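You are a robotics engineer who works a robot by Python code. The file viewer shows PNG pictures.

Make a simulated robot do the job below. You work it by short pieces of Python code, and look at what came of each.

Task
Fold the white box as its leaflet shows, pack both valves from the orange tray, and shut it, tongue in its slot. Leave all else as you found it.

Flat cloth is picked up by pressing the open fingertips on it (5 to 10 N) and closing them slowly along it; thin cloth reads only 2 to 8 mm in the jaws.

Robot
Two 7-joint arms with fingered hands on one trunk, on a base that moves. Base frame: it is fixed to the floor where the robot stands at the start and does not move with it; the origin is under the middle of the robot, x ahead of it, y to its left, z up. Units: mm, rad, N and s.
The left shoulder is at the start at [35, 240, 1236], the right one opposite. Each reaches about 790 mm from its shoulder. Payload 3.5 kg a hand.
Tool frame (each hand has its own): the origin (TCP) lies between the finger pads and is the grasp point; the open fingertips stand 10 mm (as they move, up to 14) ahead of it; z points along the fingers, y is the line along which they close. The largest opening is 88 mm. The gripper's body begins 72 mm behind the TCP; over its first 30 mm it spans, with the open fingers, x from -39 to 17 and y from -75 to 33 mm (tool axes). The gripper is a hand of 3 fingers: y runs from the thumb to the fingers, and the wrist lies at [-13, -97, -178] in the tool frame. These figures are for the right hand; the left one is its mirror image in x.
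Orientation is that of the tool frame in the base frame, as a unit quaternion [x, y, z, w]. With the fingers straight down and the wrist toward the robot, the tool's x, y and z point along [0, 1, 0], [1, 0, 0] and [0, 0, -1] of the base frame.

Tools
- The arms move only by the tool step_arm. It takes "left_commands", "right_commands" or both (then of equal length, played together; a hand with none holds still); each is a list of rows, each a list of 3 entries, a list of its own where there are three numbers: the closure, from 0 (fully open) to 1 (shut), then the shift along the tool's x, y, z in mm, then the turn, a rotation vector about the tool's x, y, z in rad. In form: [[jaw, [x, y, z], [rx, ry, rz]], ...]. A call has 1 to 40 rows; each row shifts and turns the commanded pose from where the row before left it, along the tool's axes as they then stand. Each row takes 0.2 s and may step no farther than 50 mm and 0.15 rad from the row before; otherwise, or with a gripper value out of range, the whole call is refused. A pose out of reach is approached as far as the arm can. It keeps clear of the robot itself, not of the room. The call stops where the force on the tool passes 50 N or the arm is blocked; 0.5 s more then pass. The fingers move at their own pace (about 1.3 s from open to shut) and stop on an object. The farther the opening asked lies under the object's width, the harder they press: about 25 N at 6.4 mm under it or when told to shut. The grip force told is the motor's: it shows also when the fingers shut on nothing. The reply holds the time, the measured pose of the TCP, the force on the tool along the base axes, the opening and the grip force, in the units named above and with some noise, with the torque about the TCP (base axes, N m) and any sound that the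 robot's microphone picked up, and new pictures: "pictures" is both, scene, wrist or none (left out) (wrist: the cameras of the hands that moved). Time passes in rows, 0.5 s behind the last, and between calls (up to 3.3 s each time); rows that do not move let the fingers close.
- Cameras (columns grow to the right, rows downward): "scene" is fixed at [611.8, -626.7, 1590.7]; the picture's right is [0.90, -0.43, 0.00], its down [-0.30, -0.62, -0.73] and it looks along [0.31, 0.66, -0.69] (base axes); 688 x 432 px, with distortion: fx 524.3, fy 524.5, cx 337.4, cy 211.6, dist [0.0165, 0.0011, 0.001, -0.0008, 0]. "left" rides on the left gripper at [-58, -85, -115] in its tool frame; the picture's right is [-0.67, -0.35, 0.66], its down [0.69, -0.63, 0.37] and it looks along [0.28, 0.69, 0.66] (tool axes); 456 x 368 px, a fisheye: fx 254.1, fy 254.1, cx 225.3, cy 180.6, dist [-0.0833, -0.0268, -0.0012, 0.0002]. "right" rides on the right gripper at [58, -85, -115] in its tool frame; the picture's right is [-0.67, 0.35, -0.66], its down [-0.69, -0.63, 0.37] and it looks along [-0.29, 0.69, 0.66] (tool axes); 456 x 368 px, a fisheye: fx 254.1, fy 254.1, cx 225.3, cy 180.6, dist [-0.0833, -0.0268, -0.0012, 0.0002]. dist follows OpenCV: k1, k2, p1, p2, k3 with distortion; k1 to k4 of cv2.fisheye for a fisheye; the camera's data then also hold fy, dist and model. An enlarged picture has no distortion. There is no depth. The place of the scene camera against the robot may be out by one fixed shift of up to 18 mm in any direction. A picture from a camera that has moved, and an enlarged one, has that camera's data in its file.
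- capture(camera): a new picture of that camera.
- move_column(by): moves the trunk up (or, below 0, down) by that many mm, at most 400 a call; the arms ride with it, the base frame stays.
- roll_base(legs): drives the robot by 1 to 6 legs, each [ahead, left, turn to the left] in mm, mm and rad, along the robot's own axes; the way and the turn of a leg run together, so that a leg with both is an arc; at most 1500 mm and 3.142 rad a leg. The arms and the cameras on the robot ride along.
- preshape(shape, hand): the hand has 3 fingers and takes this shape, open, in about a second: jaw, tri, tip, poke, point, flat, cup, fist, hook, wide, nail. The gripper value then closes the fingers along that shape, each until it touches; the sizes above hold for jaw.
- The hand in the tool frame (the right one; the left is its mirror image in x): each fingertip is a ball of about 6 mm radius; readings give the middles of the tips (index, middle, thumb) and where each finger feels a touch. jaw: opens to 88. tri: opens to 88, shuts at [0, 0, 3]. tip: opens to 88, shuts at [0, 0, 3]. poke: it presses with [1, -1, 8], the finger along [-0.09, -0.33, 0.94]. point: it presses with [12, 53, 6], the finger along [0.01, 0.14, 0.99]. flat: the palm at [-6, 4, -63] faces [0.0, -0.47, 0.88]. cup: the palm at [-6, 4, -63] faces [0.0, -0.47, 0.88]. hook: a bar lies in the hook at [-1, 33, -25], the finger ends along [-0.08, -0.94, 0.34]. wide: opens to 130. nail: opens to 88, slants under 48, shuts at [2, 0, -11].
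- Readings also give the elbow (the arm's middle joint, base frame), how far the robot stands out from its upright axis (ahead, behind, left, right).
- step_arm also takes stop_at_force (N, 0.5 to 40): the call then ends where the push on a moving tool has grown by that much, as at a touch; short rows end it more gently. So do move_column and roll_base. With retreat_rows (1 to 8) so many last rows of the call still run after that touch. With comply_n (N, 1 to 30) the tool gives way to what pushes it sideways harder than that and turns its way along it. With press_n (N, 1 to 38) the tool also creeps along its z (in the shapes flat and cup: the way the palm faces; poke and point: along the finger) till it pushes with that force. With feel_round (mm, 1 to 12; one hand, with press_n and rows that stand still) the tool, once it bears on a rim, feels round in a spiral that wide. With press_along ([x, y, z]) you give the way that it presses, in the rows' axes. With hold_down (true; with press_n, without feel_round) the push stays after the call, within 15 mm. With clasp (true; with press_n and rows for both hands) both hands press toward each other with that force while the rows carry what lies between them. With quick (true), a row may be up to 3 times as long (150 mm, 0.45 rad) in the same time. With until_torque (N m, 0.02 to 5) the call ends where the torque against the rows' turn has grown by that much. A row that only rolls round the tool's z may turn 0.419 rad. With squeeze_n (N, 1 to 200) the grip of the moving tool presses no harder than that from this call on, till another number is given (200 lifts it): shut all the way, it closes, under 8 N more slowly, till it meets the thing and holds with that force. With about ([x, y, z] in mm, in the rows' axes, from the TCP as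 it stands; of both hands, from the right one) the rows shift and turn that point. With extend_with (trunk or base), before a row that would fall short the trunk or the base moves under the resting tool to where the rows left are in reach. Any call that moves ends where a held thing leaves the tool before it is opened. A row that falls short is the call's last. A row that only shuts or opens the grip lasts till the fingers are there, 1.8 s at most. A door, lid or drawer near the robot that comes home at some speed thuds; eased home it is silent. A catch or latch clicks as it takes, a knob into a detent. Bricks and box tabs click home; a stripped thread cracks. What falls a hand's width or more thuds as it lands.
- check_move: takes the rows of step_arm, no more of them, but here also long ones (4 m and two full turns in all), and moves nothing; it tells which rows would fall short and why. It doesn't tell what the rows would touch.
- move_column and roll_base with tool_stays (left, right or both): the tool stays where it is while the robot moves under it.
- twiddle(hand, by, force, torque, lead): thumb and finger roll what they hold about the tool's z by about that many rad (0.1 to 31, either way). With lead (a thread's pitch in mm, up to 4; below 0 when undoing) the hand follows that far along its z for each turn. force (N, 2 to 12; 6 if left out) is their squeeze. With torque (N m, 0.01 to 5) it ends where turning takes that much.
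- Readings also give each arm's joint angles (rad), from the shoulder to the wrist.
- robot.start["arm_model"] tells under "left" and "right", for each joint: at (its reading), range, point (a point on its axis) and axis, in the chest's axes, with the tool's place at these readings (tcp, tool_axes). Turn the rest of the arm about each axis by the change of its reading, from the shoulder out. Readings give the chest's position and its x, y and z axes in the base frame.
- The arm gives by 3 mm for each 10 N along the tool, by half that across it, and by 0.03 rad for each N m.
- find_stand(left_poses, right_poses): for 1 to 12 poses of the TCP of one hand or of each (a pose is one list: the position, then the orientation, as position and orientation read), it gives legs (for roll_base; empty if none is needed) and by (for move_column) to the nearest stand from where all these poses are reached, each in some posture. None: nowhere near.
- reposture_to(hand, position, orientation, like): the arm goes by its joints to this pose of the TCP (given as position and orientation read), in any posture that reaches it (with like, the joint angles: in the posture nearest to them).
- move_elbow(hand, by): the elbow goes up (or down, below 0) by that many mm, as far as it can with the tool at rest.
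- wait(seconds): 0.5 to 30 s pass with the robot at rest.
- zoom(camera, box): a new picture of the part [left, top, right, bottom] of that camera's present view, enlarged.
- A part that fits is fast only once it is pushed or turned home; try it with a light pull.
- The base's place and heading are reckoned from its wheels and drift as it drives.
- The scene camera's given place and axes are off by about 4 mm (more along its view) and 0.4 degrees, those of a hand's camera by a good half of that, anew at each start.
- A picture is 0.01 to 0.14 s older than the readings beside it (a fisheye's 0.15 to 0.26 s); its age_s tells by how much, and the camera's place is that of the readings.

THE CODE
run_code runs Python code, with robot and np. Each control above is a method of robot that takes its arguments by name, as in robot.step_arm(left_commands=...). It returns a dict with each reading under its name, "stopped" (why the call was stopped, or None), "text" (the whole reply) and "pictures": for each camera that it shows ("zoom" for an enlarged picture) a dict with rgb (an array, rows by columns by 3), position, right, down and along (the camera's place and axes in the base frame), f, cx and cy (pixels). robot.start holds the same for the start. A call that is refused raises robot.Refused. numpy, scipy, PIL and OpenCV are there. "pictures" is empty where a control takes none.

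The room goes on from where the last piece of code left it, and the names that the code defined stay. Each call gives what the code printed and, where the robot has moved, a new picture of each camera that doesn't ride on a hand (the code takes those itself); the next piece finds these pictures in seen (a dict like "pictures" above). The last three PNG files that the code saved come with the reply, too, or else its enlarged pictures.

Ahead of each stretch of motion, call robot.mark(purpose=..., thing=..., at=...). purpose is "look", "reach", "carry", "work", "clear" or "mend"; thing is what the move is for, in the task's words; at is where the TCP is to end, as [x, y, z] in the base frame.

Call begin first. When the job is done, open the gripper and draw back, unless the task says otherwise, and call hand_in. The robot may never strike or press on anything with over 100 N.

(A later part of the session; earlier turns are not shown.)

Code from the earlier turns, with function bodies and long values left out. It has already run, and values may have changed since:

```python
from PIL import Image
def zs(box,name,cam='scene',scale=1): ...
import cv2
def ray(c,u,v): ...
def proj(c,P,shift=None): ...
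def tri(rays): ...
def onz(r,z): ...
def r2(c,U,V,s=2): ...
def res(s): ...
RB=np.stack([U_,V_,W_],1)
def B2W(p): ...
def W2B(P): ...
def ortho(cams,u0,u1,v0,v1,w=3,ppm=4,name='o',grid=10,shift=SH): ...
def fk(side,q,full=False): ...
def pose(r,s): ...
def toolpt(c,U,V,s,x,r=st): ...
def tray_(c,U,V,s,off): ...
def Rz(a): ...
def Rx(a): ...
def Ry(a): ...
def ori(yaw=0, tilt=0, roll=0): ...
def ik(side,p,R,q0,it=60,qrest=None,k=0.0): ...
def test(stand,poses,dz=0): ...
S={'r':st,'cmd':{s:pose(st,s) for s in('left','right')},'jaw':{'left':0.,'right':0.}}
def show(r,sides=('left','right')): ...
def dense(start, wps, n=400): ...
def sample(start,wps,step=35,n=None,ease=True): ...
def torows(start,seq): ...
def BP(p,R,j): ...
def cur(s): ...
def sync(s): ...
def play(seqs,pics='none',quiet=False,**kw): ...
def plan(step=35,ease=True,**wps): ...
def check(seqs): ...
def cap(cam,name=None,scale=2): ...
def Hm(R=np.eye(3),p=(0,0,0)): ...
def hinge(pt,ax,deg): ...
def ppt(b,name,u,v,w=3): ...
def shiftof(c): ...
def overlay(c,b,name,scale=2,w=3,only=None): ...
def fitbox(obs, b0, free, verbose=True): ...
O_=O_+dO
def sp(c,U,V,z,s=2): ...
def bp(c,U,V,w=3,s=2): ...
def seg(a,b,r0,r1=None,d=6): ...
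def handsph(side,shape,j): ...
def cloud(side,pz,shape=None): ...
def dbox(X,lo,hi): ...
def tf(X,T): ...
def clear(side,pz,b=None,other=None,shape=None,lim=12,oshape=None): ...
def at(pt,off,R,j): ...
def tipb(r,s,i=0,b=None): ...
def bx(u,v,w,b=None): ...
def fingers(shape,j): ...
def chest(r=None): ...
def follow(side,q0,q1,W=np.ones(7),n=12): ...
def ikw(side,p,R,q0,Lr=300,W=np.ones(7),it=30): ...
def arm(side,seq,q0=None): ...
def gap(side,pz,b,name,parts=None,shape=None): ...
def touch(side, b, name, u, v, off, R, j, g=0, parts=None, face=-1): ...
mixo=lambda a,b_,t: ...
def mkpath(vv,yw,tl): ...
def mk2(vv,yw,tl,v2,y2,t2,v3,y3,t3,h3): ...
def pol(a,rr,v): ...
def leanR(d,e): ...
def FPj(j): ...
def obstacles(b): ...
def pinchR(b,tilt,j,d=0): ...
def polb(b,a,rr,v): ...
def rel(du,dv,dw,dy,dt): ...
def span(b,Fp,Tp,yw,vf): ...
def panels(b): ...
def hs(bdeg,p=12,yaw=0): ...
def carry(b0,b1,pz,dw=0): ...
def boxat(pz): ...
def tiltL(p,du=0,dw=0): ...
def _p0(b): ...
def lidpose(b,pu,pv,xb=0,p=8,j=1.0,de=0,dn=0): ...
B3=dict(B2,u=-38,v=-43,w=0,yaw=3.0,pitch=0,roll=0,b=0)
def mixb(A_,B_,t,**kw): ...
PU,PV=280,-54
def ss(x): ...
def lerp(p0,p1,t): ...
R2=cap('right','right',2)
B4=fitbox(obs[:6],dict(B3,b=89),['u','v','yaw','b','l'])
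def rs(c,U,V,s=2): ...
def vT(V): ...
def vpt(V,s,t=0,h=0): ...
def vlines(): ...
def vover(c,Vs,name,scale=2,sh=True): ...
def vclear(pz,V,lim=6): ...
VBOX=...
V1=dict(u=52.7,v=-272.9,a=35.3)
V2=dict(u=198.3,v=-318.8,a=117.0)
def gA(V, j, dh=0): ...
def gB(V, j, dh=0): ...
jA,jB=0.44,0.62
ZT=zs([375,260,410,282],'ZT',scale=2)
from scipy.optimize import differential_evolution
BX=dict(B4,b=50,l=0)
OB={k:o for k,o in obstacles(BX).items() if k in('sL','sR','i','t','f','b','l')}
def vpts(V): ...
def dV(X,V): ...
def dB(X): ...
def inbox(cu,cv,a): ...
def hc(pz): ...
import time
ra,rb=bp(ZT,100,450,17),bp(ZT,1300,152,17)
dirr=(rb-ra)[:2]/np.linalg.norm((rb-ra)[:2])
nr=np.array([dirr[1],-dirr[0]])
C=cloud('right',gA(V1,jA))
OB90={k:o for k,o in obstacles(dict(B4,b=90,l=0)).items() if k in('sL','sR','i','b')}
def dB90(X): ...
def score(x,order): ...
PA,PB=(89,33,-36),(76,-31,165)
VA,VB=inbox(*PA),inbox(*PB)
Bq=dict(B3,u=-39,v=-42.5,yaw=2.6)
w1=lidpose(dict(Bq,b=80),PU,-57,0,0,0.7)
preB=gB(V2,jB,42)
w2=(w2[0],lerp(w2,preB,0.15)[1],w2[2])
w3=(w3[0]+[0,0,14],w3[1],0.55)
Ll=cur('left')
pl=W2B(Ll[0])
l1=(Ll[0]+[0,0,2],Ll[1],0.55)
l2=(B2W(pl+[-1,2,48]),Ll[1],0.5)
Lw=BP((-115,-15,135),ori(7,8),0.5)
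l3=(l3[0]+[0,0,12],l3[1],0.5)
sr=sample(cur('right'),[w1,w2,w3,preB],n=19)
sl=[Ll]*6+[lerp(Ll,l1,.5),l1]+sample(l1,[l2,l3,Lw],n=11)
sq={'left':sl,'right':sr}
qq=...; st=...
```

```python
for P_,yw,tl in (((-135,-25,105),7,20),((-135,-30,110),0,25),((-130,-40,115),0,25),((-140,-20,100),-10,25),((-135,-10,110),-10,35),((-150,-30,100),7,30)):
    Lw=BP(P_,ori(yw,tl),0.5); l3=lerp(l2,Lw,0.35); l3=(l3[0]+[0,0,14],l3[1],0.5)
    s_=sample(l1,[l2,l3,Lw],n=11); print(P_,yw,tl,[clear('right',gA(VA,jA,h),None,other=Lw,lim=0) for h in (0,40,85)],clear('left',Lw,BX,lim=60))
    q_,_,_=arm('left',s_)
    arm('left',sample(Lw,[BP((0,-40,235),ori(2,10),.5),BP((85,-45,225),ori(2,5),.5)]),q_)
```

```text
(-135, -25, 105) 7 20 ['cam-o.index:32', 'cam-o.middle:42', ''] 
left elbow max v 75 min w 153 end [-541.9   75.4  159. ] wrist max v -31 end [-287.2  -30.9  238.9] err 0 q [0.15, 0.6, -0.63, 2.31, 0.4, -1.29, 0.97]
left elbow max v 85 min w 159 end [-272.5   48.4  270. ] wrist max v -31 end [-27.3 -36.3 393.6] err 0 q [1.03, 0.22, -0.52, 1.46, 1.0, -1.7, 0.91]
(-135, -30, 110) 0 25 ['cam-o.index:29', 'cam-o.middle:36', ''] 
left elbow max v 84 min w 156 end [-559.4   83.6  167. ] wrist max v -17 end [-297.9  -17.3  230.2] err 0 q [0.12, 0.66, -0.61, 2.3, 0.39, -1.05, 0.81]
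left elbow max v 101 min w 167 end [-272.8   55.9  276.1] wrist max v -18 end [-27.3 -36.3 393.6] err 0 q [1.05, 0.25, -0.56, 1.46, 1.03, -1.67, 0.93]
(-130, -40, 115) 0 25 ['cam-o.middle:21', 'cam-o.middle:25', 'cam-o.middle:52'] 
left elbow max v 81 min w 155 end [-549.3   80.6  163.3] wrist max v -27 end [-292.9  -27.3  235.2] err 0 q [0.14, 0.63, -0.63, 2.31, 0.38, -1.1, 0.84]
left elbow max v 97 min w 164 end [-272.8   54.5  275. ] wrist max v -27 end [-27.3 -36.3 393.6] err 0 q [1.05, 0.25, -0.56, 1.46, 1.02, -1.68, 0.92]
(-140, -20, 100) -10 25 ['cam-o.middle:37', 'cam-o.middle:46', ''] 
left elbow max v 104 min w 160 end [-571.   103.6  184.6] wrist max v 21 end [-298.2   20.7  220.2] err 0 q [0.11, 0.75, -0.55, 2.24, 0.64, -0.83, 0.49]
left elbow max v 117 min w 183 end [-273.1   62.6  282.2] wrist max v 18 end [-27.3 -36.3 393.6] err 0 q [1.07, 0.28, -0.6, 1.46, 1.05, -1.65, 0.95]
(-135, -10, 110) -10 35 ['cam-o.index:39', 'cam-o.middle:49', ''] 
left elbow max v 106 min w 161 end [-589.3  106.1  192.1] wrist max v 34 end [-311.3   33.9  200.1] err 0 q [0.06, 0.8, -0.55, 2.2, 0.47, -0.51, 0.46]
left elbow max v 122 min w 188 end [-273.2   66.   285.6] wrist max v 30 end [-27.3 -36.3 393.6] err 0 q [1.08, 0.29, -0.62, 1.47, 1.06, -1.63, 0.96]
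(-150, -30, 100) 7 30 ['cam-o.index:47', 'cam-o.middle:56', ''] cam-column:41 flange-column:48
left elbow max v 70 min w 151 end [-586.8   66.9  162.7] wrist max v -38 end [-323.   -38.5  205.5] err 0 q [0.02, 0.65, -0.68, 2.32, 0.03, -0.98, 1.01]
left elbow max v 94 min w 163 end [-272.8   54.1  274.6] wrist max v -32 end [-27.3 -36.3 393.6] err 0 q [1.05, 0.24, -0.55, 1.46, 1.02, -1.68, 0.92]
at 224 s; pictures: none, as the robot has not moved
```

```python
import io,contextlib
def armq(*a,**k):
    with contextlib.redirect_stdout(io.StringIO()): return arm(*a,**k)
RC=np.concatenate([hc(gA(VA,jA,h)) for h in (0,28,56,85)]+[hc(gB(VB,jB,h)) for h in (0,40,85)])
def hd(pz):
    X=np.concatenate(list(cloud('left',pz).values())); return np.min(np.linalg.norm(X[:,None,:3]-RC[None,:,:3],axis=2)-X[:,None,3]-RC[None,:,3])
res=[]
for u_ in (-90,-115,-135):
  for v_ in (-60,-30,0,30):
    for w_ in (70,110):
      for yw in (15,35):
        for tl in (0,20):
            Lw=BP((u_,v_,w_),ori(yw,tl),0.6); d=hd(Lw)
            if d<22: continue
            l3=lerp(l2,Lw,0.4); l3=(np.r_[l3[0][:2],max(l3[0][2],l2[0][2]+8)],l3[1],0.5)
            q_,E,_=armq('left',sample(l1,[l2,l3,Lw],n=6))
            _,E2,_=armq('left',sample(Lw,[BP((0,-40,220),ori(8,5),.5),BP((85,-45,225),ori(5,0),.5)],n=6),q_)
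            res.append((round(max(E[:,1].max(),E2[:,1].max())),round(E[:,1].max()),round(d),u_,v_,w_,yw,tl))
for x_ in sorted(res)[:25]: print(x_)
```

```text
(46, 28, 23, -90, 0, 70, 35, 0)
(46, 28, 28, -135, -60, 110, 35, 20)
(46, 28, 35, -135, -30, 110, 35, 20)
(46, 28, 37, -135, -60, 70, 35, 20)
(46, 28, 38, -115, 0, 70, 35, 0)
(46, 28, 38, -115, 0, 110, 35, 0)
(46, 28, 39, -135, -30, 70, 35, 20)
(46, 28, 49, -135, 0, 70, 35, 0)
(46, 28, 49, -135, 0, 110, 35, 0)
(46, 32, 25, -90, 0, 110, 35, 20)
(46, 33, 23, -90, 0, 70, 35, 20)
(46, 33, 38, -115, 0, 110, 35, 20)
(46, 34, 38, -115, 0, 70, 35, 20)
(46, 34, 52, -135, 0, 110, 35, 20)
(46, 35, 33, -90, 30, 110, 35, 0)
(46, 35, 53, -135, 0, 70, 35, 20)
(46, 35, 58, -115, 30, 110, 35, 0)
(46, 35, 74, -135, 30, 110, 35, 0)
(46, 39, 33, -90, 30, 70, 35, 0)
(46, 40, 57, -115, 30, 70, 35, 0)
(46, 40, 73, -135, 30, 70, 35, 0)
(46, 44, 24, -135, -30, 110, 15, 0)
(46, 45, 48, -90, 30, 70, 35, 20)
(46, 45, 48, -90, 30, 110, 35, 20)
(46, 46, 24, -135, -60, 110, 15, 20)
at 224 s; pictures: none, as the robot has not moved
```

```python
Lw=BP((-102,12,118),ori(30,0),0.5); print(hd(Lw))
l3=lerp(l2,Lw,0.35); l3=(l3[0]+[0,0,10],l3[1],0.5)
r0=[lidpose(dict(Bq,b=b_),PU,pv_,0,0,j_) for b_,pv_,j_ in ((88.5,-54,0.95),(85.5,-54,0.84),(81.5,-56,0.72),(77,-64,0.6),(72.5,-80,0.5))]
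w2=lidpose(dict(Bq,b=69),PU,-100,0,0,0.45); w2=(w2[0],lerp(w2,preB,0.1)[1],w2[2])
w3=lerp(w2,preB,0.55); w3=(w3[0]+[0,0,14],w3[1],0.55)
tail=sample(w2,[w3,preB],n=13,ease=False); tail=tail[:-1]+[lerp(tail[-2],tail[-1],.7),tail[-1]]
sr=r0+[w2]+tail
sl=[Ll]*7+[lerp(Ll,l1,.5),l1]+sample(l1,[l2,l3,Lw],n=len(sr)-9)
sq={'left':sl,'right':sr}
arm('left',sl); arm('right',sr); check(sq)
print([clear('left',q,dict(BX,b=55),other=o,lim=8) for q,o in zip(sl,sr)][7:])
robot.mark(purpose='reach',thing='valve',at=preB[0].tolist())
r=play(sq)
Z=zs([275,120,495,330],'Z',scale=2)
R2=cap('right','right',2)
vover(R2,[V1,V2],'vo')
```

```text
39.689133451390134
left elbow max v 33 min w 147 end [-430.9   33.2  146.9] wrist max v -25 end [-192.2  -25.4  295.7] err 0 q [0.4, 0.29, -0.45, 2.09, 0.78, -2.12, 1.37]
right elbow max v -494 min w 136 end [ -36.8 -573.1  241.8] wrist max v -274 end [  87.  -313.9  235.9] err 0 q [0.63, 0.78, -0.69, 1.63, 0.87, -1.35, 1.21]
every row is in reach
left fingertips at the last pose, as now bent (base frame): [[887.0, 202.0, 935.0], [888.0, 216.0, 934.0], [860.0, 204.0, 935.0]]
right fingertips at the last pose, as now bent (base frame): [[1018.0, -143.0, 875.0], [1020.0, -158.0, 875.0], [1010.0, -149.0, 876.0]]
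['thumb-f:-2 thumb-eR:1 middle-i:2 index-i:3 thumb-t:6', 'thumb-f:5 thumb-eR:8', 'thumb-f:5', 'thumb-f:6', '', '', '', '', '', '', '', '', '']
Traceback (most recent call last):
  File "code86", line 14, in <module>
    r=play(sq)
  File "code15", line 40, in play
    r=robot.step_arm(**args,**kw); S['r']=r
Refused: row 6 steps farther than a row can; nothing moved
at 224 s; pictures: scene
```

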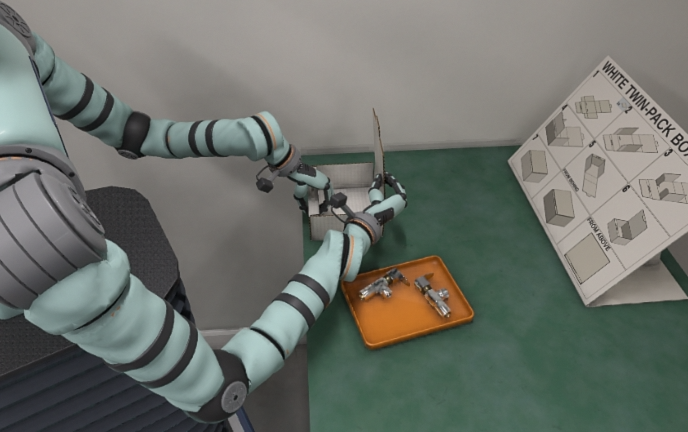

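```python
def steps(sq):
    for s,q in sq.items():
        rows=torows(cur(s),q); print(s,[ (round(float(np.linalg.norm(a[1]))),round(float(np.linalg.norm(a[2])),2)) for a in rows])
w2=lidpose(dict(Bq,b=70),PU,-97,0,0,0.45); w2=(w2[0],lerp(w2,preB,0.05)[1],w2[2])
w3=lerp(w2,preB,0.5); w3=(w3[0]+[0,0,14],w3[1],0.55)
tail=sample(w2,[w3,preB],n=14,ease=False); tail=tail[:-1]+[lerp(tail[-2],tail[-1],.7),tail[-1]]
sr=r0+[w2]+tail
sl=[Ll]*7+[lerp(Ll,l1,.5),l1]+sample(l1,[l2,l3,Lw],n=len(sr)-9)
sq={'left':sl,'right':sr}; steps(sq)
robot.mark(purpose='reach',thing='valve',at=preB[0].tolist())
r=play(sq)
Z=zs([275,120,495,330],'Z',scale=2)
R2=cap('right','right',2)
vover(R2,[V1,V2],'vo')
```

```text
left [(0, 0.0), (0, 0.0), (0, 0.0), (0, 0.0), (0, 0.0), (0, 0.0), (0, 0.0), (1, 0.0), (1, 0.0), (4, 0.0), (13, 0.0), (17, 0.0), (13, 0.0), (15, 0.05), (20, 0.05), (17, 0.05), (16, 0.06), (16, 0.06), (16, 0.05), (10, 0.04), (3, 0.01)]
right [(3, 0.03), (7, 0.05), (10, 0.07), (14, 0.08), (19, 0.08), (18, 0.08), (9, 0.12), (9, 0.12), (9, 0.12), (10, 0.12), (10, 0.12), (10, 0.12), (10, 0.12), (10, 0.12), (11, 0.12), (11, 0.12), (12, 0.12), (12, 0.12), (12, 0.12), (9, 0.08), (4, 0.03)]
  off left [-0.   2.3 -2.5] 0.4
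t 229.7 stopped: None
left tcp [-102.    14.3  115.5] F [0.1 0.1 0. ] T [0.0, 0.0, 0.0] w 42.3 ff 0.0 elbow [-433.6   31.7  144.4]
   tips [[-76.6, 22.7, 111.7], [-83.1, 35.6, 113.3], [-127.8, -1.0, 112.7]] q [0.389, 0.281, -0.449, 2.101, 0.766, -2.119, 1.36]
right tcp [ 167.3 -256.9   59. ] F [ 0.4 -0.   0.1] T [0.01, 0.02, 0.03] w 33.4 ff 0.1 elbow [ -37.7 -571.5  242. ]
   tips [[184.5, -242.1, 55.2], [190.8, -254.1, 56.2], [146.5, -267.2, 55.3]] q [0.632, 0.777, -0.681, 1.642, 0.883, -1.361, 1.206]
  > left joints allow a turn about the tool's z of: [5.411, -0.698]
  > right joints allow a turn about the tool's z of: [1.92, -2.094]
  > stops so far: 1
at 230 s; pictures: scene, Z.png, right.png, vo.png
```

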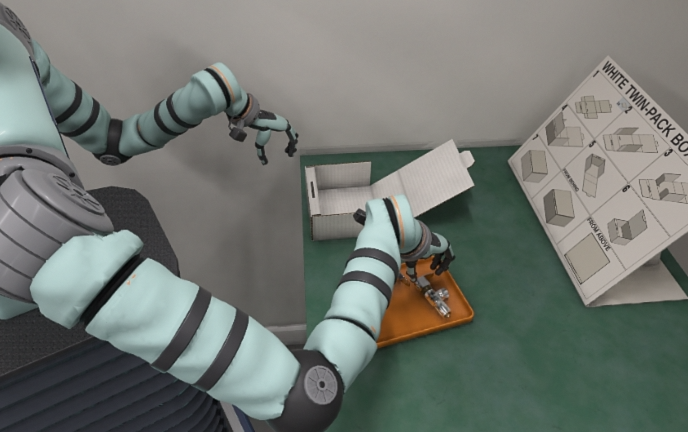

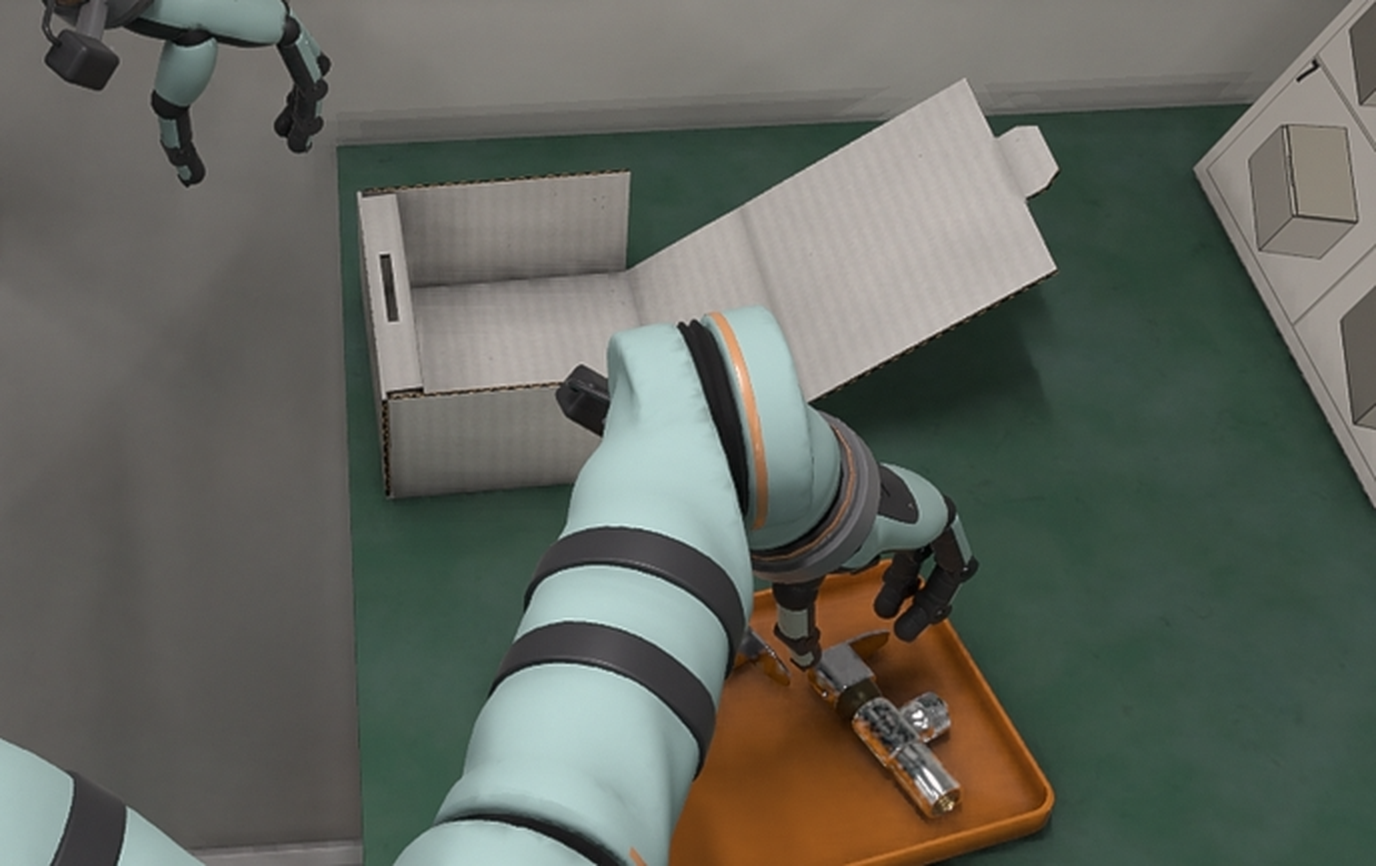

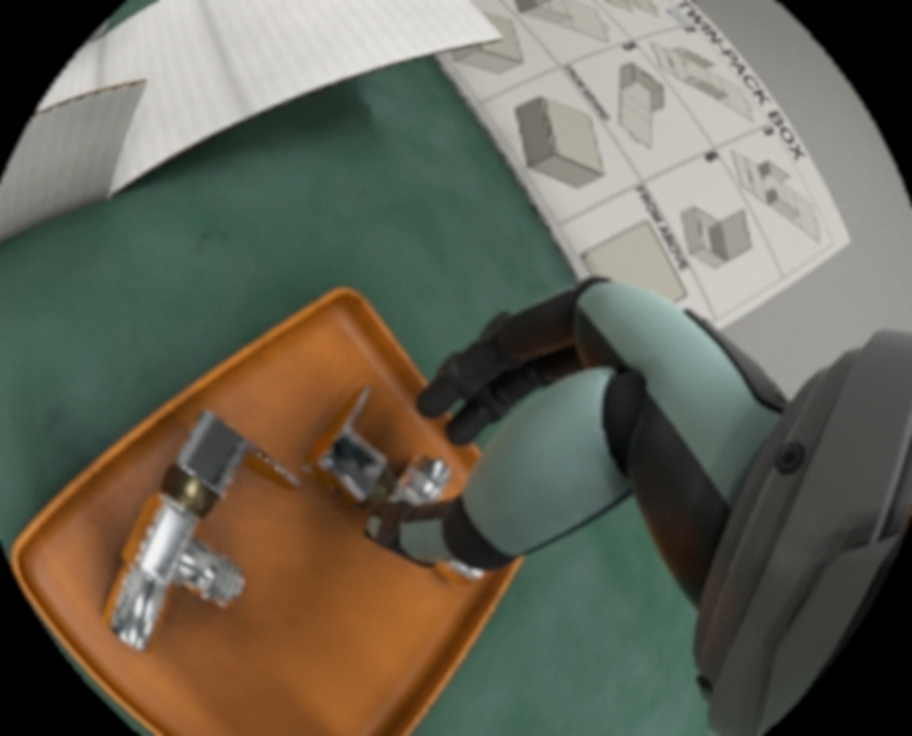

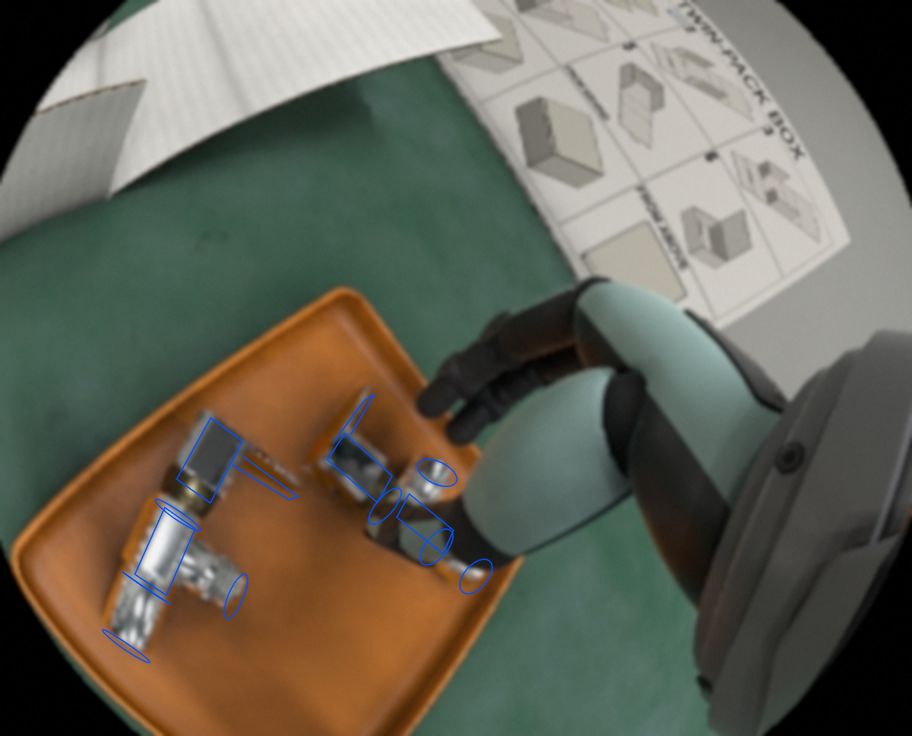

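```python
obs=[(Z,2,965,78,'l',347.2,76.3,3),(Z,2,1056,269,'l',347.2,-76.3,3),(Z,2,630,173,'sL',139.7,144.8,3),(Z,2,387,394,'sR',0,-144.8,3),(Z,2,392,497,'sR',0,-76.5,0),(Z,2,626,270,'b',141.5,76.3,3),(Z,2,1058,169,'g',368,-17,3)]
B5=fitbox(obs,dict(B4,b=35,l=0),['u','v','yaw','b','l'])
def tipover(c,name,side='right',scale=2,base=None):
    im=np.array(Image.open(base+'.png').convert('RGB')) if base else np.array(Image.fromarray(c['rgb']).resize((int(c['rgb'].shape[1]*scale),int(c['rgb'].shape[0]*scale)),Image.LANCZOS))
    p,R=pose(S['r'],side)
    for t in S['r'][side+'_fingertips']:
        P=p+R@np.array(t); uv=(proj(c,P,shiftof(c))[0]+.5)*scale-.5
        rr=6*c['f']*scale/((P-c['position'])@c['along'])
        cv2.circle(im,(int(round(uv[0]*16)),int(round(uv[1]*16))),int(rr*16),(255,0,0),1,cv2.LINE_AA,4)
    Image.fromarray(im).save(name+'.png')
overlay(Z,B5,'ov')
ZF=zs([385,240,470,310],'ZF',scale=2); vover(ZF,[V1,V2],'ZF'); tipover(ZF,'ZF',base='ZF')
RZ=zs([130,160,270,300],'RZ',cam='right',scale=2); vover(RZ,[V1,V2],'RZ'); tipover(RZ,'RZ',base='RZ')
```

```text
{'u': -40.02, 'v': -43.98, 'yaw': 4.42, 'f': 90, 't': 90, 'i': 90, 'sL': 89, 'sR': 89, 'eL': 90, 'eR': 90, 'pitch': 0, 'w': 0, 'roll': 0, 'b': 35.47, 'l': -3.38} res [0.3 0.2 0.4 0.  0.4 0.1 0.1]
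at 230 s; pictures: ov.png, ZF.png, RZ.png
```

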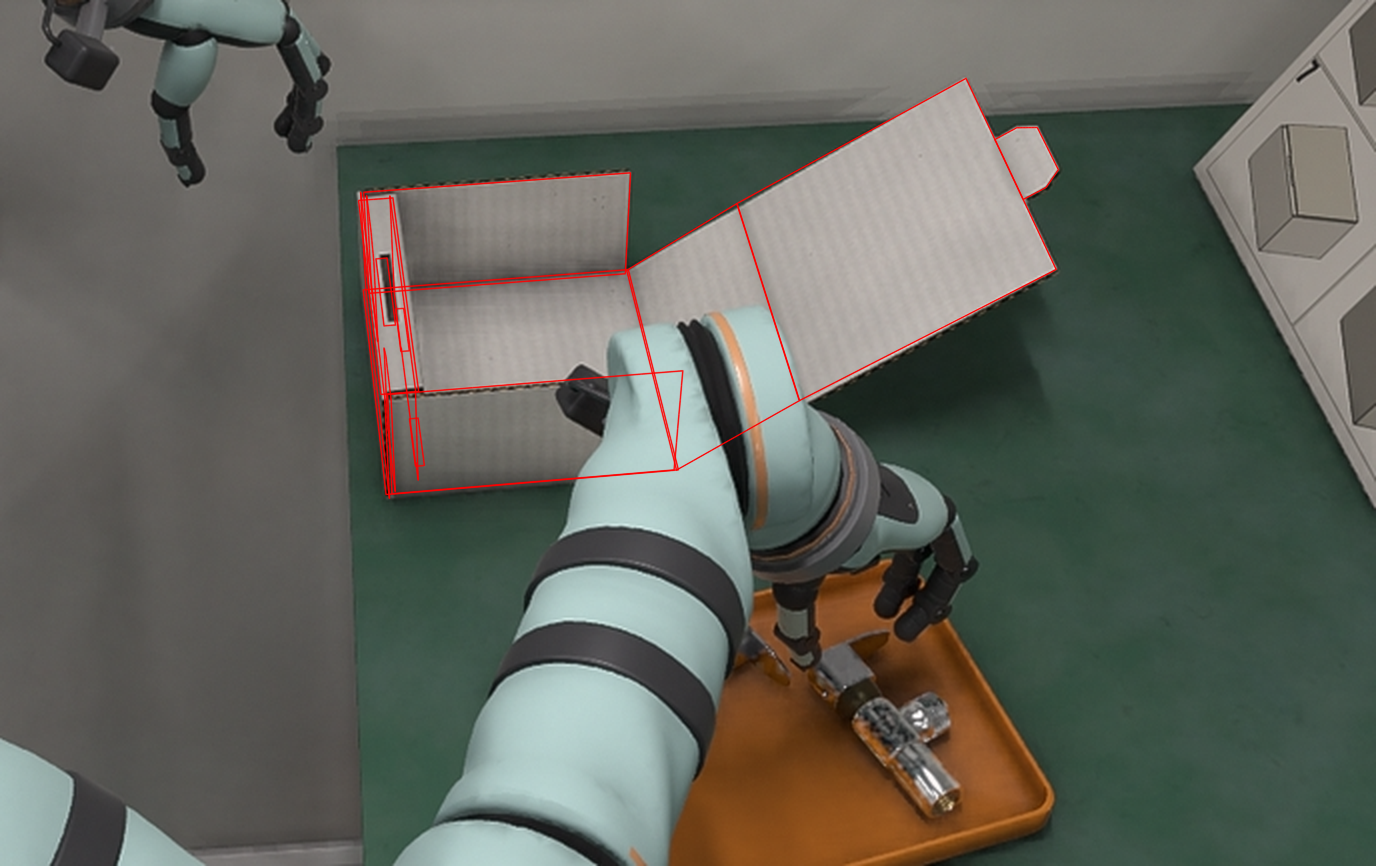

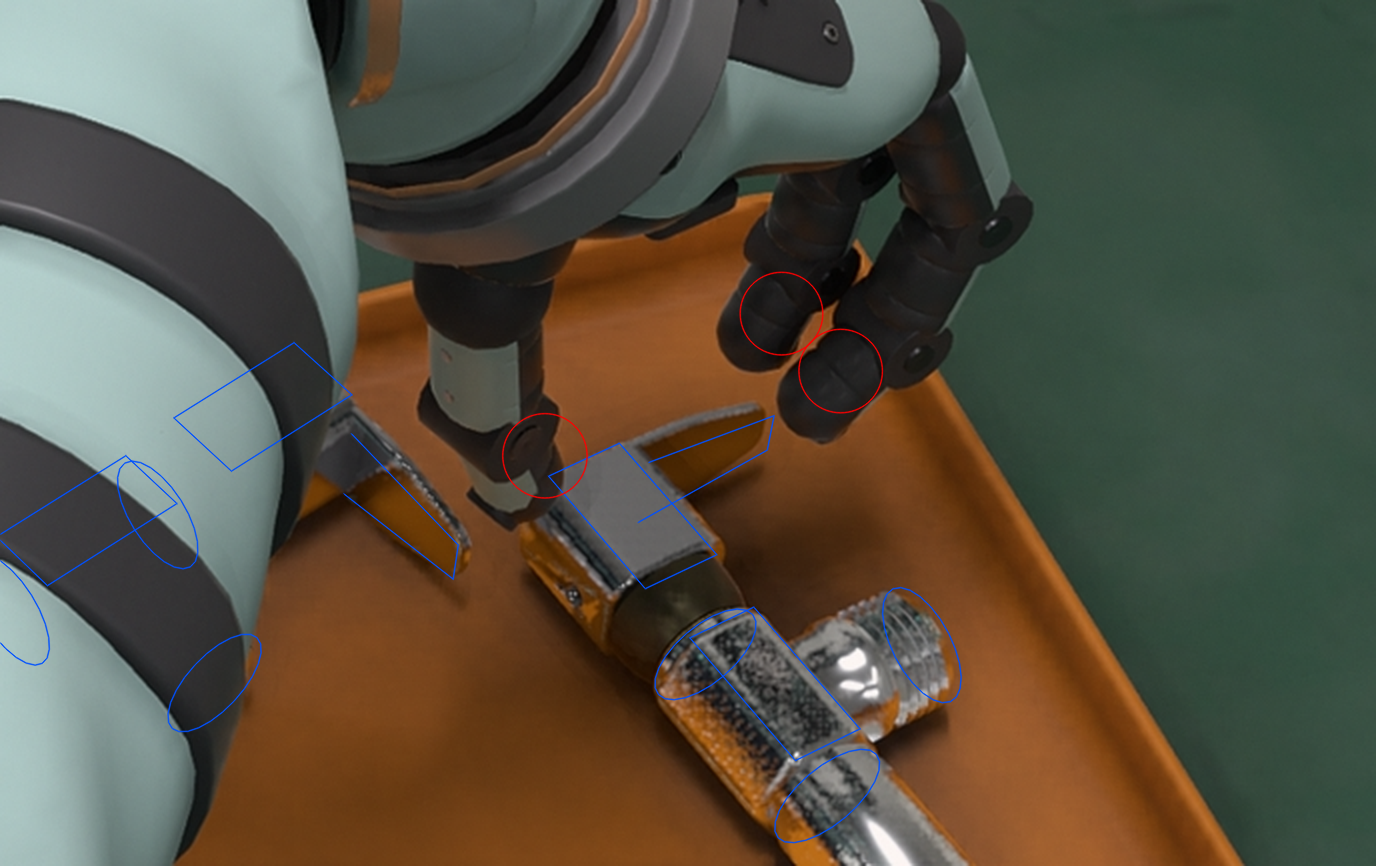

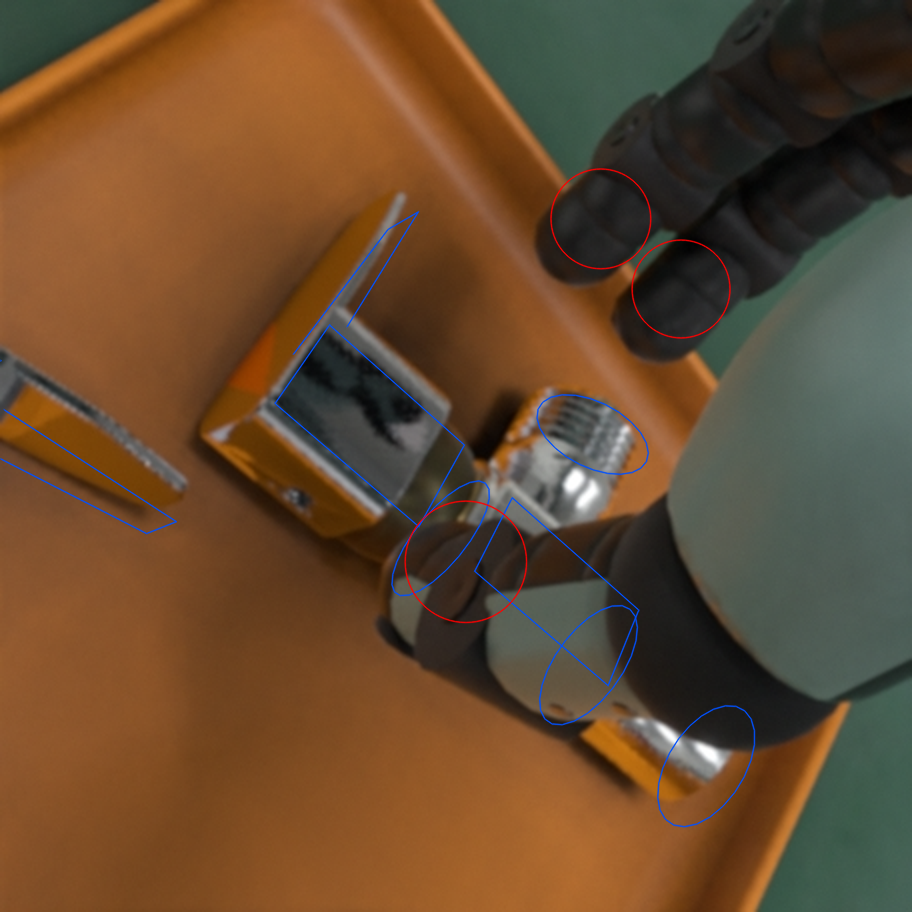

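```python
DR=np.array([1.0,1.2,0])
def sh(pz,d): return (pz[0]+RB@np.array(d,float),pz[1],pz[2])
gb=sh(gB(V2,jB,1.0),DR)
sr=sample(cur('right'),[sh(gB(V2,jB,22),DR),gb],n=6)
robot.mark(purpose='reach',thing='valve',at=gb[0].tolist())
r=play({'right':sr},stop_at_force=4)
if not r['stopped']:
    r=play({'right':[(gb[0],gb[1],1.0)]},squeeze_n=24)
ZF=zs([385,250,470,320],'ZF',scale=2)
RZ=zs([130,130,290,290],'RZ',cam='right',scale=2)
```

```text
off right [0.1 2.8 0.1] 0.6
t 231.9 stopped: None
right tcp [ 168.7 -254.6   17.1] F [-0.3 -0.2  0.3] T [-0.01, 0.01, -0.02] w 33.4 ff 0.0 elbow [ -44.7 -565.5  230.2]
   tips [[185.9, -239.9, 13.3], [192.2, -251.8, 14.3], [147.9, -264.9, 13.4]] q [0.613, 0.735, -0.731, 1.538, 0.787, -1.229, 1.173]
  > right joints allow a turn about the tool's z of: [1.92, -1.745]
  > stops so far: 1
  off right [ 0.   2.7 -0.1] 0.6
t 233.4 stopped: None
right tcp [ 168.7 -254.7   16.9] F [0.2 0.7 0. ] T [0.03, 0.01, 0.0] w 13.3 ff 23.8 elbow [ -44.7 -565.5  230.2]
   tips [[175.6, -243.4, 13.6], [183.7, -256.3, 13.7], [156.4, -260.4, 14.5]] q [0.613, 0.735, -0.731, 1.538, 0.787, -1.229, 1.173]
  > left_mean force: [0.25, 0.21, -0.03]
  > right_mean force: [0.27, 0.18, -0.01]
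  > right_touch: [[6.2, 9.0, 3.2], [-8.9, 9.7, 2.5], [0.2, -11.0, 2.3]]
  > right joints allow a turn about the tool's z of: [1.92, -1.745]
  > stops so far: 1
at 233 s; pictures: scene, ZF.png, RZ.png
```

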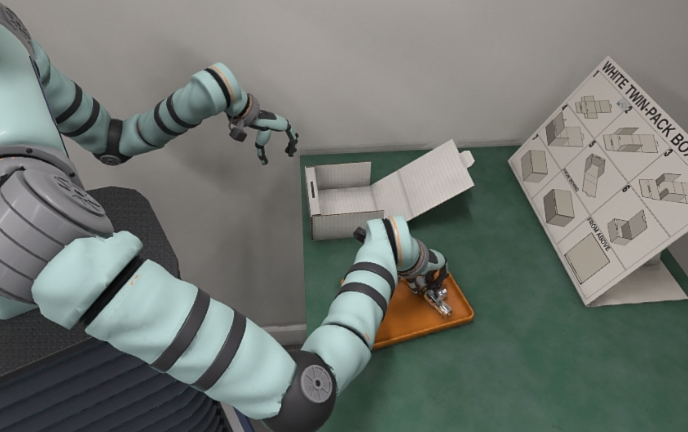

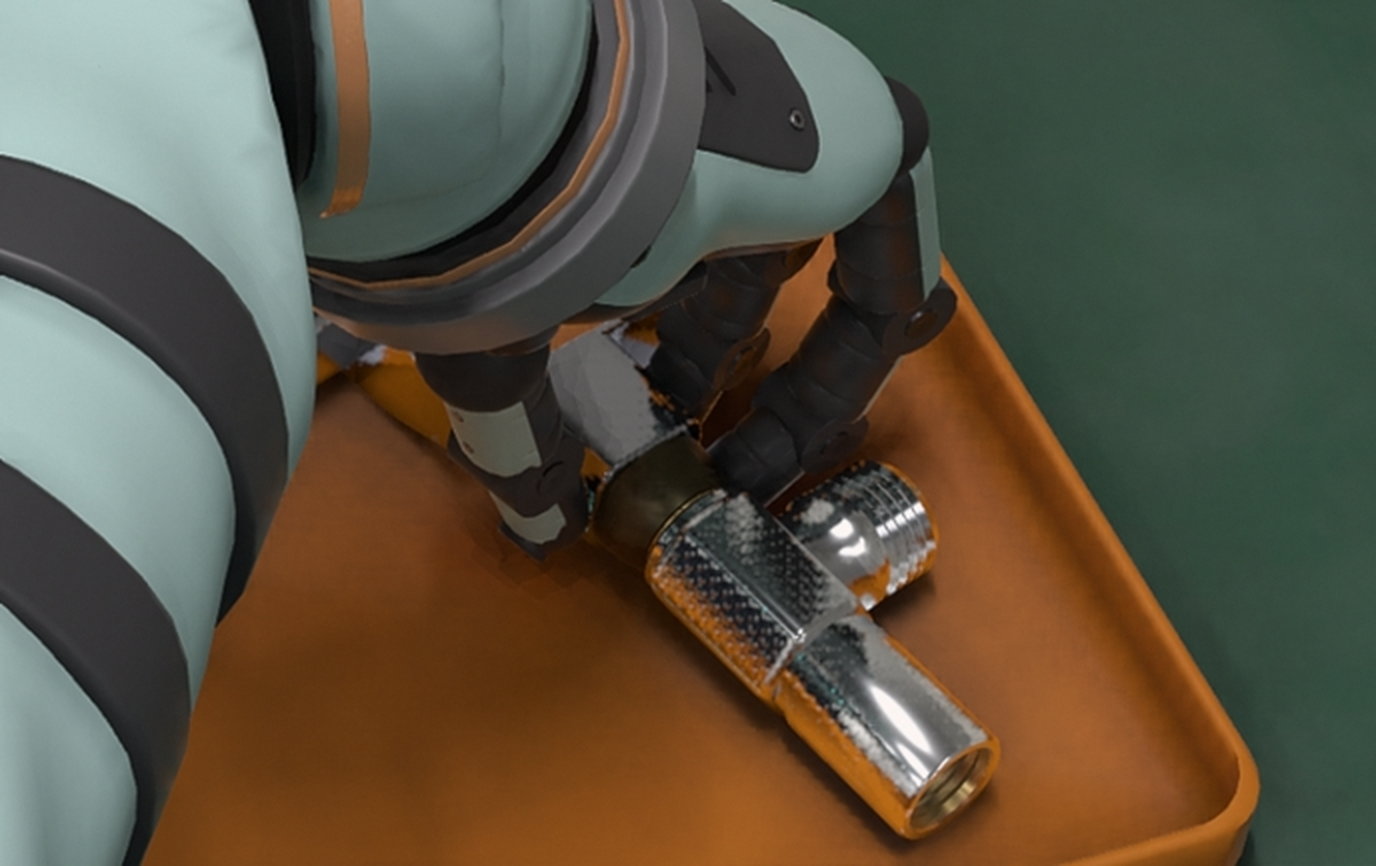

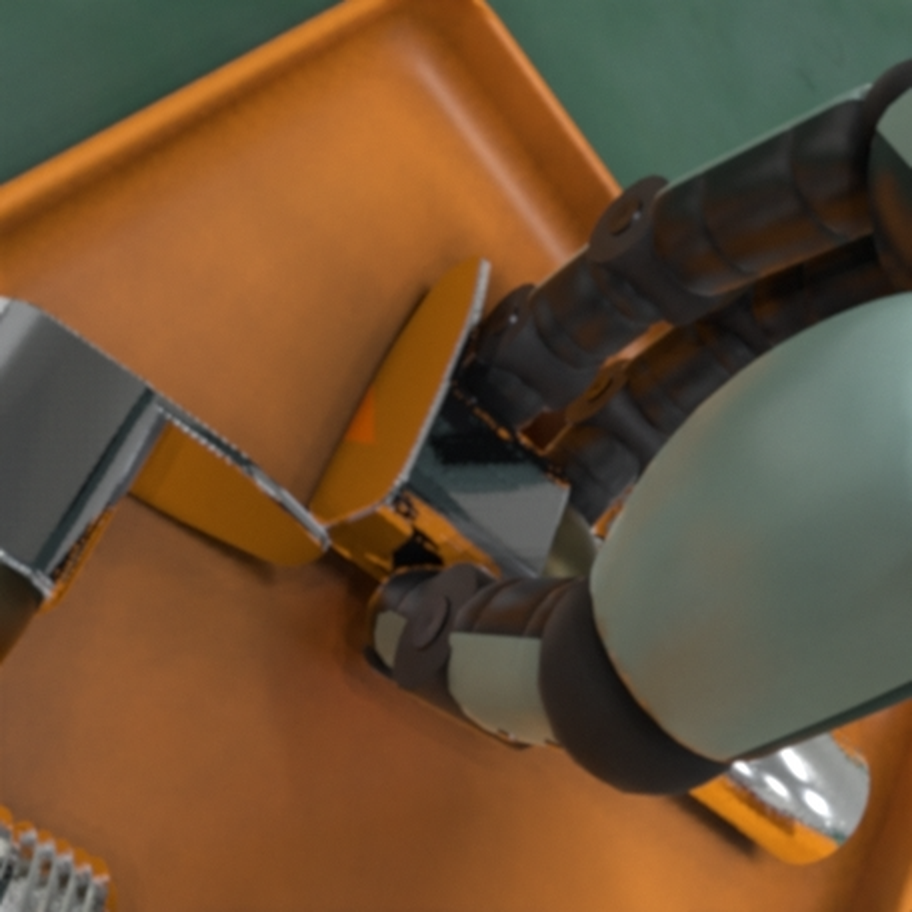

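```python
BX=dict(B5); OB={k:o for k,o in obstacles(BX).items() if k in('sL','sR','i','t','f','b','l')}
VA,VB=inbox(*PA),inbox(*PB)
c0=cur('right'); ov=sh(gB(VB,1.0,76),DR)
m1=sh(c0,(0,0,30)); m2=lerp(c0,ov,0.3); m2=(np.r_[m2[0][:2],O_[2]+92],m2[1],1.0); m3=lerp(c0,ov,0.7); m3=(np.r_[m3[0][:2],O_[2]+106],m3[1],1.0)
sq=plan(step=26,right=[m1,m2,m3,ov]); steps(sq)
print([W2B(q[0]).round(0).tolist() for q in sq['right']])
robot.mark(purpose='carry',thing='valve',at=sh(gB(VB,1,1),DR)[0].tolist())
r=play(sq)
Z=zs([285,120,425,250],'Z',scale=2)
R2=cap('right','right',2)
L2=cap('left','left',2)
```

```text
right [(5, 0.0), (14, 0.0), (17, 0.03), (24, 0.08), (31, 0.08), (28, 0.08), (23, 0.09), (24, 0.09), (24, 0.09), (23, 0.09), (23, 0.09), (23, 0.09), (20, 0.07), (12, 0.04), (4, 0.01)]
[[169.0, -257.0, 22.0], [169.0, -257.0, 36.0], [168.0, -256.0, 53.0], [157.0, -243.0, 70.0], [140.0, -221.0, 83.0], [123.0, -200.0, 92.0], [109.0, -182.0, 97.0], [95.0, -164.0, 101.0], [80.0, -145.0, 104.0], [65.0, -127.0, 106.0], [51.0, -109.0, 105.0], [37.0, -91.0, 102.0], [25.0, -75.0, 97.0], [17.0, -66.0, 93.0], [15.0, -63.0, 92.0]]
  off right [-2.   0.3 -2.3] 0.3
t 237.5 stopped: None
right tcp [ 13.  -63.   89.9] F [ 0.4 -0.  -1.1] T [-0.03, 0.03, 0.02] w 12.7 ff 23.5 elbow [ -24.  -446.6  252.7]
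   tips [[8.4, -50.6, 86.6], [23.5, -52.1, 86.7], [9.0, -77.1, 87.4]] q [0.918, 0.464, -0.909, 1.548, 1.189, -1.246, 0.531]
  > right_touch: [[6.0, 9.7, 3.2], [-8.4, 8.4, 4.5], [1.3, -11.2, 2.5]]
  > right joints allow a turn about the tool's z of: [1.745, -1.571]
  > stops so far: 1
at 238 s; pictures: scene, Z.png, right.png, left.png
```

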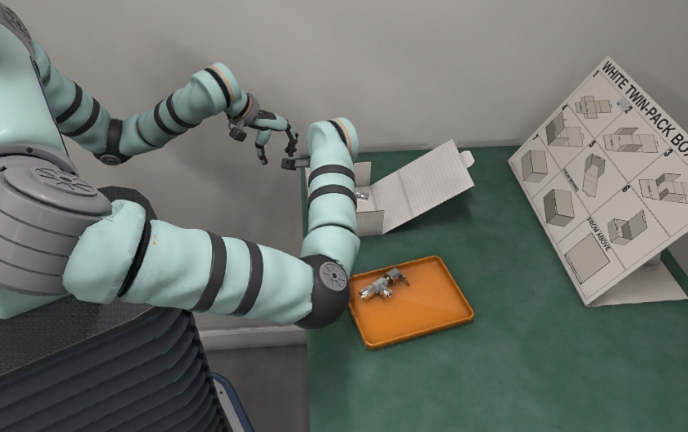

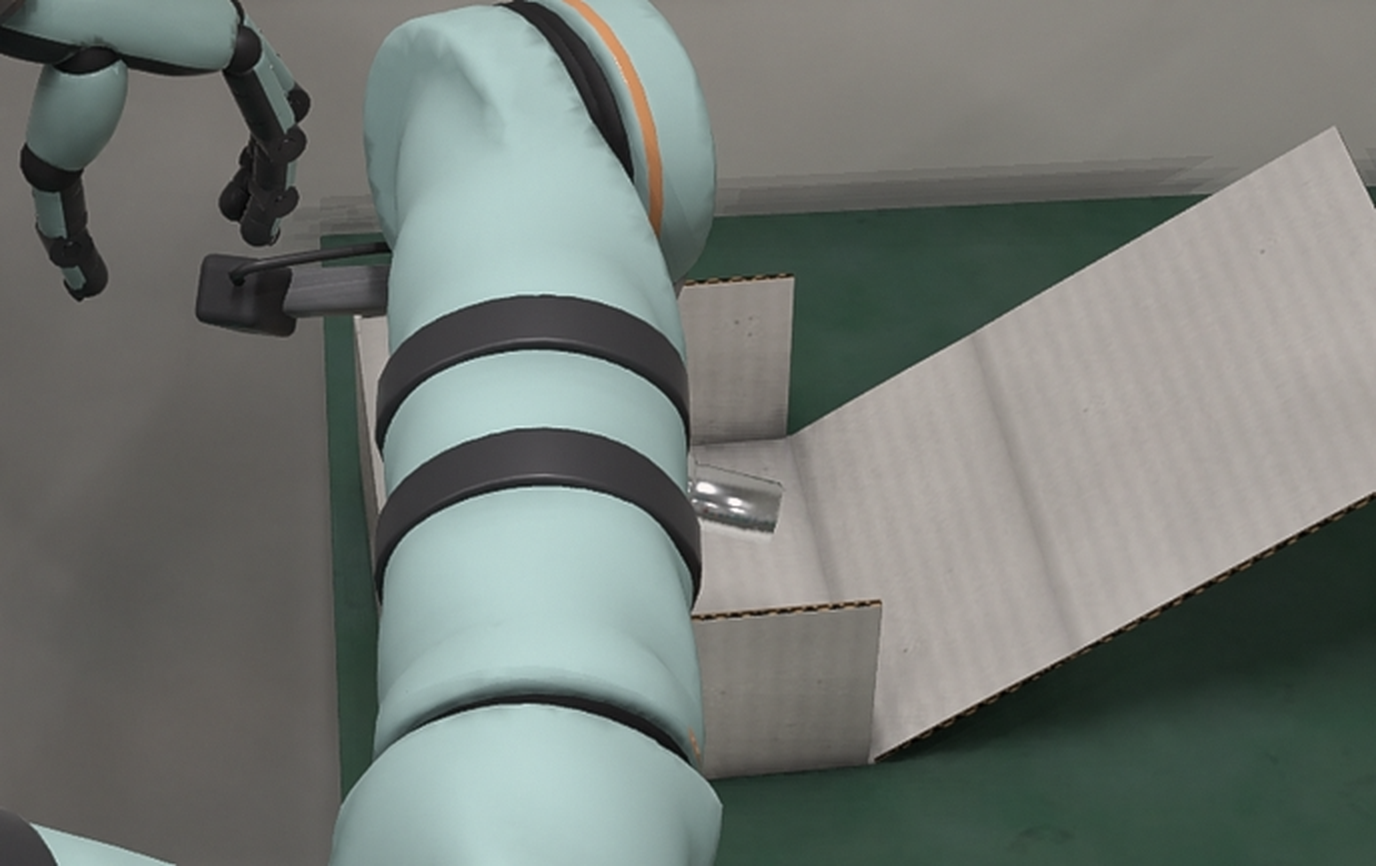

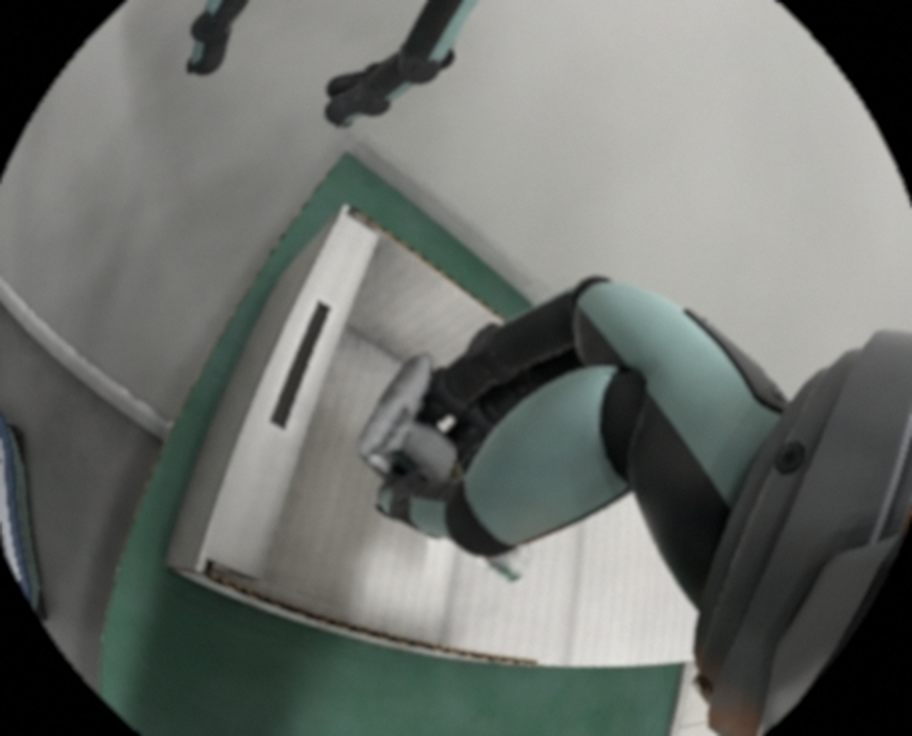

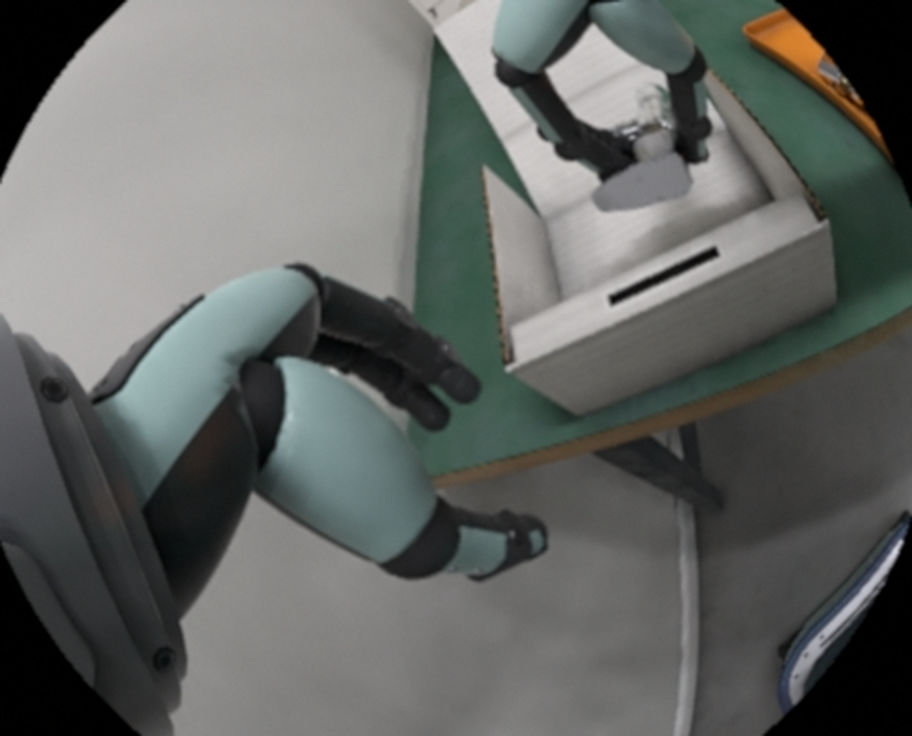

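```python
ZV=zs([345,252,460,324],'ZV',scale=2); vover(ZV,[V1],'vo')
pb=sh(gB(VB,1.0,1.3),DR)
sr=sample(cur('right'),[sh(pb,(0,0,30)),pb],n=8)
r=play({'right':sr})
Fz=r['right_force'][2]
if not r['stopped'] and Fz<8:
    robot.mark(purpose='clear',thing='valve',at=pb[0].tolist())
    r=play({'right':[(pb[0],pb[1],0.64)]})
R2=cap('right','right',2)
L2=cap('left','left',2)
```

```text
off right [-2.   2.1  1.4] 0.4
t 239.6 stopped: None
right tcp [ 13.1 -61.3  18.9] F [-0.2  0.9  1. ] T [0.04, -0.04, 0.02] w 12.8 ff 24.0 elbow [ -46.9 -438.7  225.8]
   tips [[7.7, -47.7, 16.0], [23.5, -52.6, 16.1], [6.4, -75.0, 16.9]] q [0.834, 0.393, -0.951, 1.381, 1.072, -1.056, 0.38]
  > right_touch: [[9.3, 8.7, 3.4], [-9.3, 7.6, 3.4], [3.0, -12.8, 2.1]]
  > right joints allow a turn about the tool's z of: [1.571, -1.222]
  > stops so far: 1
  off right [-1.8  1.8  1.5] 0.3
t 241.0 stopped: None
right tcp [ 13.3 -61.5  19. ] F [-0.1  0.3  0.6] T [-0.04, -0.01, 0.03] w 30.2 ff 0.1 elbow [ -46.9 -438.7  225.8]
   tips [[10.9, -39.1, 14.5], [25.6, -41.4, 16.0], [7.9, -83.7, 16.0]] q [0.834, 0.393, -0.951, 1.381, 1.073, -1.056, 0.382]
  > left_mean force: [0.18, 0.26, 0.09]
  > right_mean force: [-0.17, 0.1, -0.31]
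  > right joints allow a turn about the tool's z of: [1.571, -1.222]
  > stops so far: 1
at 241 s; pictures: scene, vo.png, right.png, left.png
```

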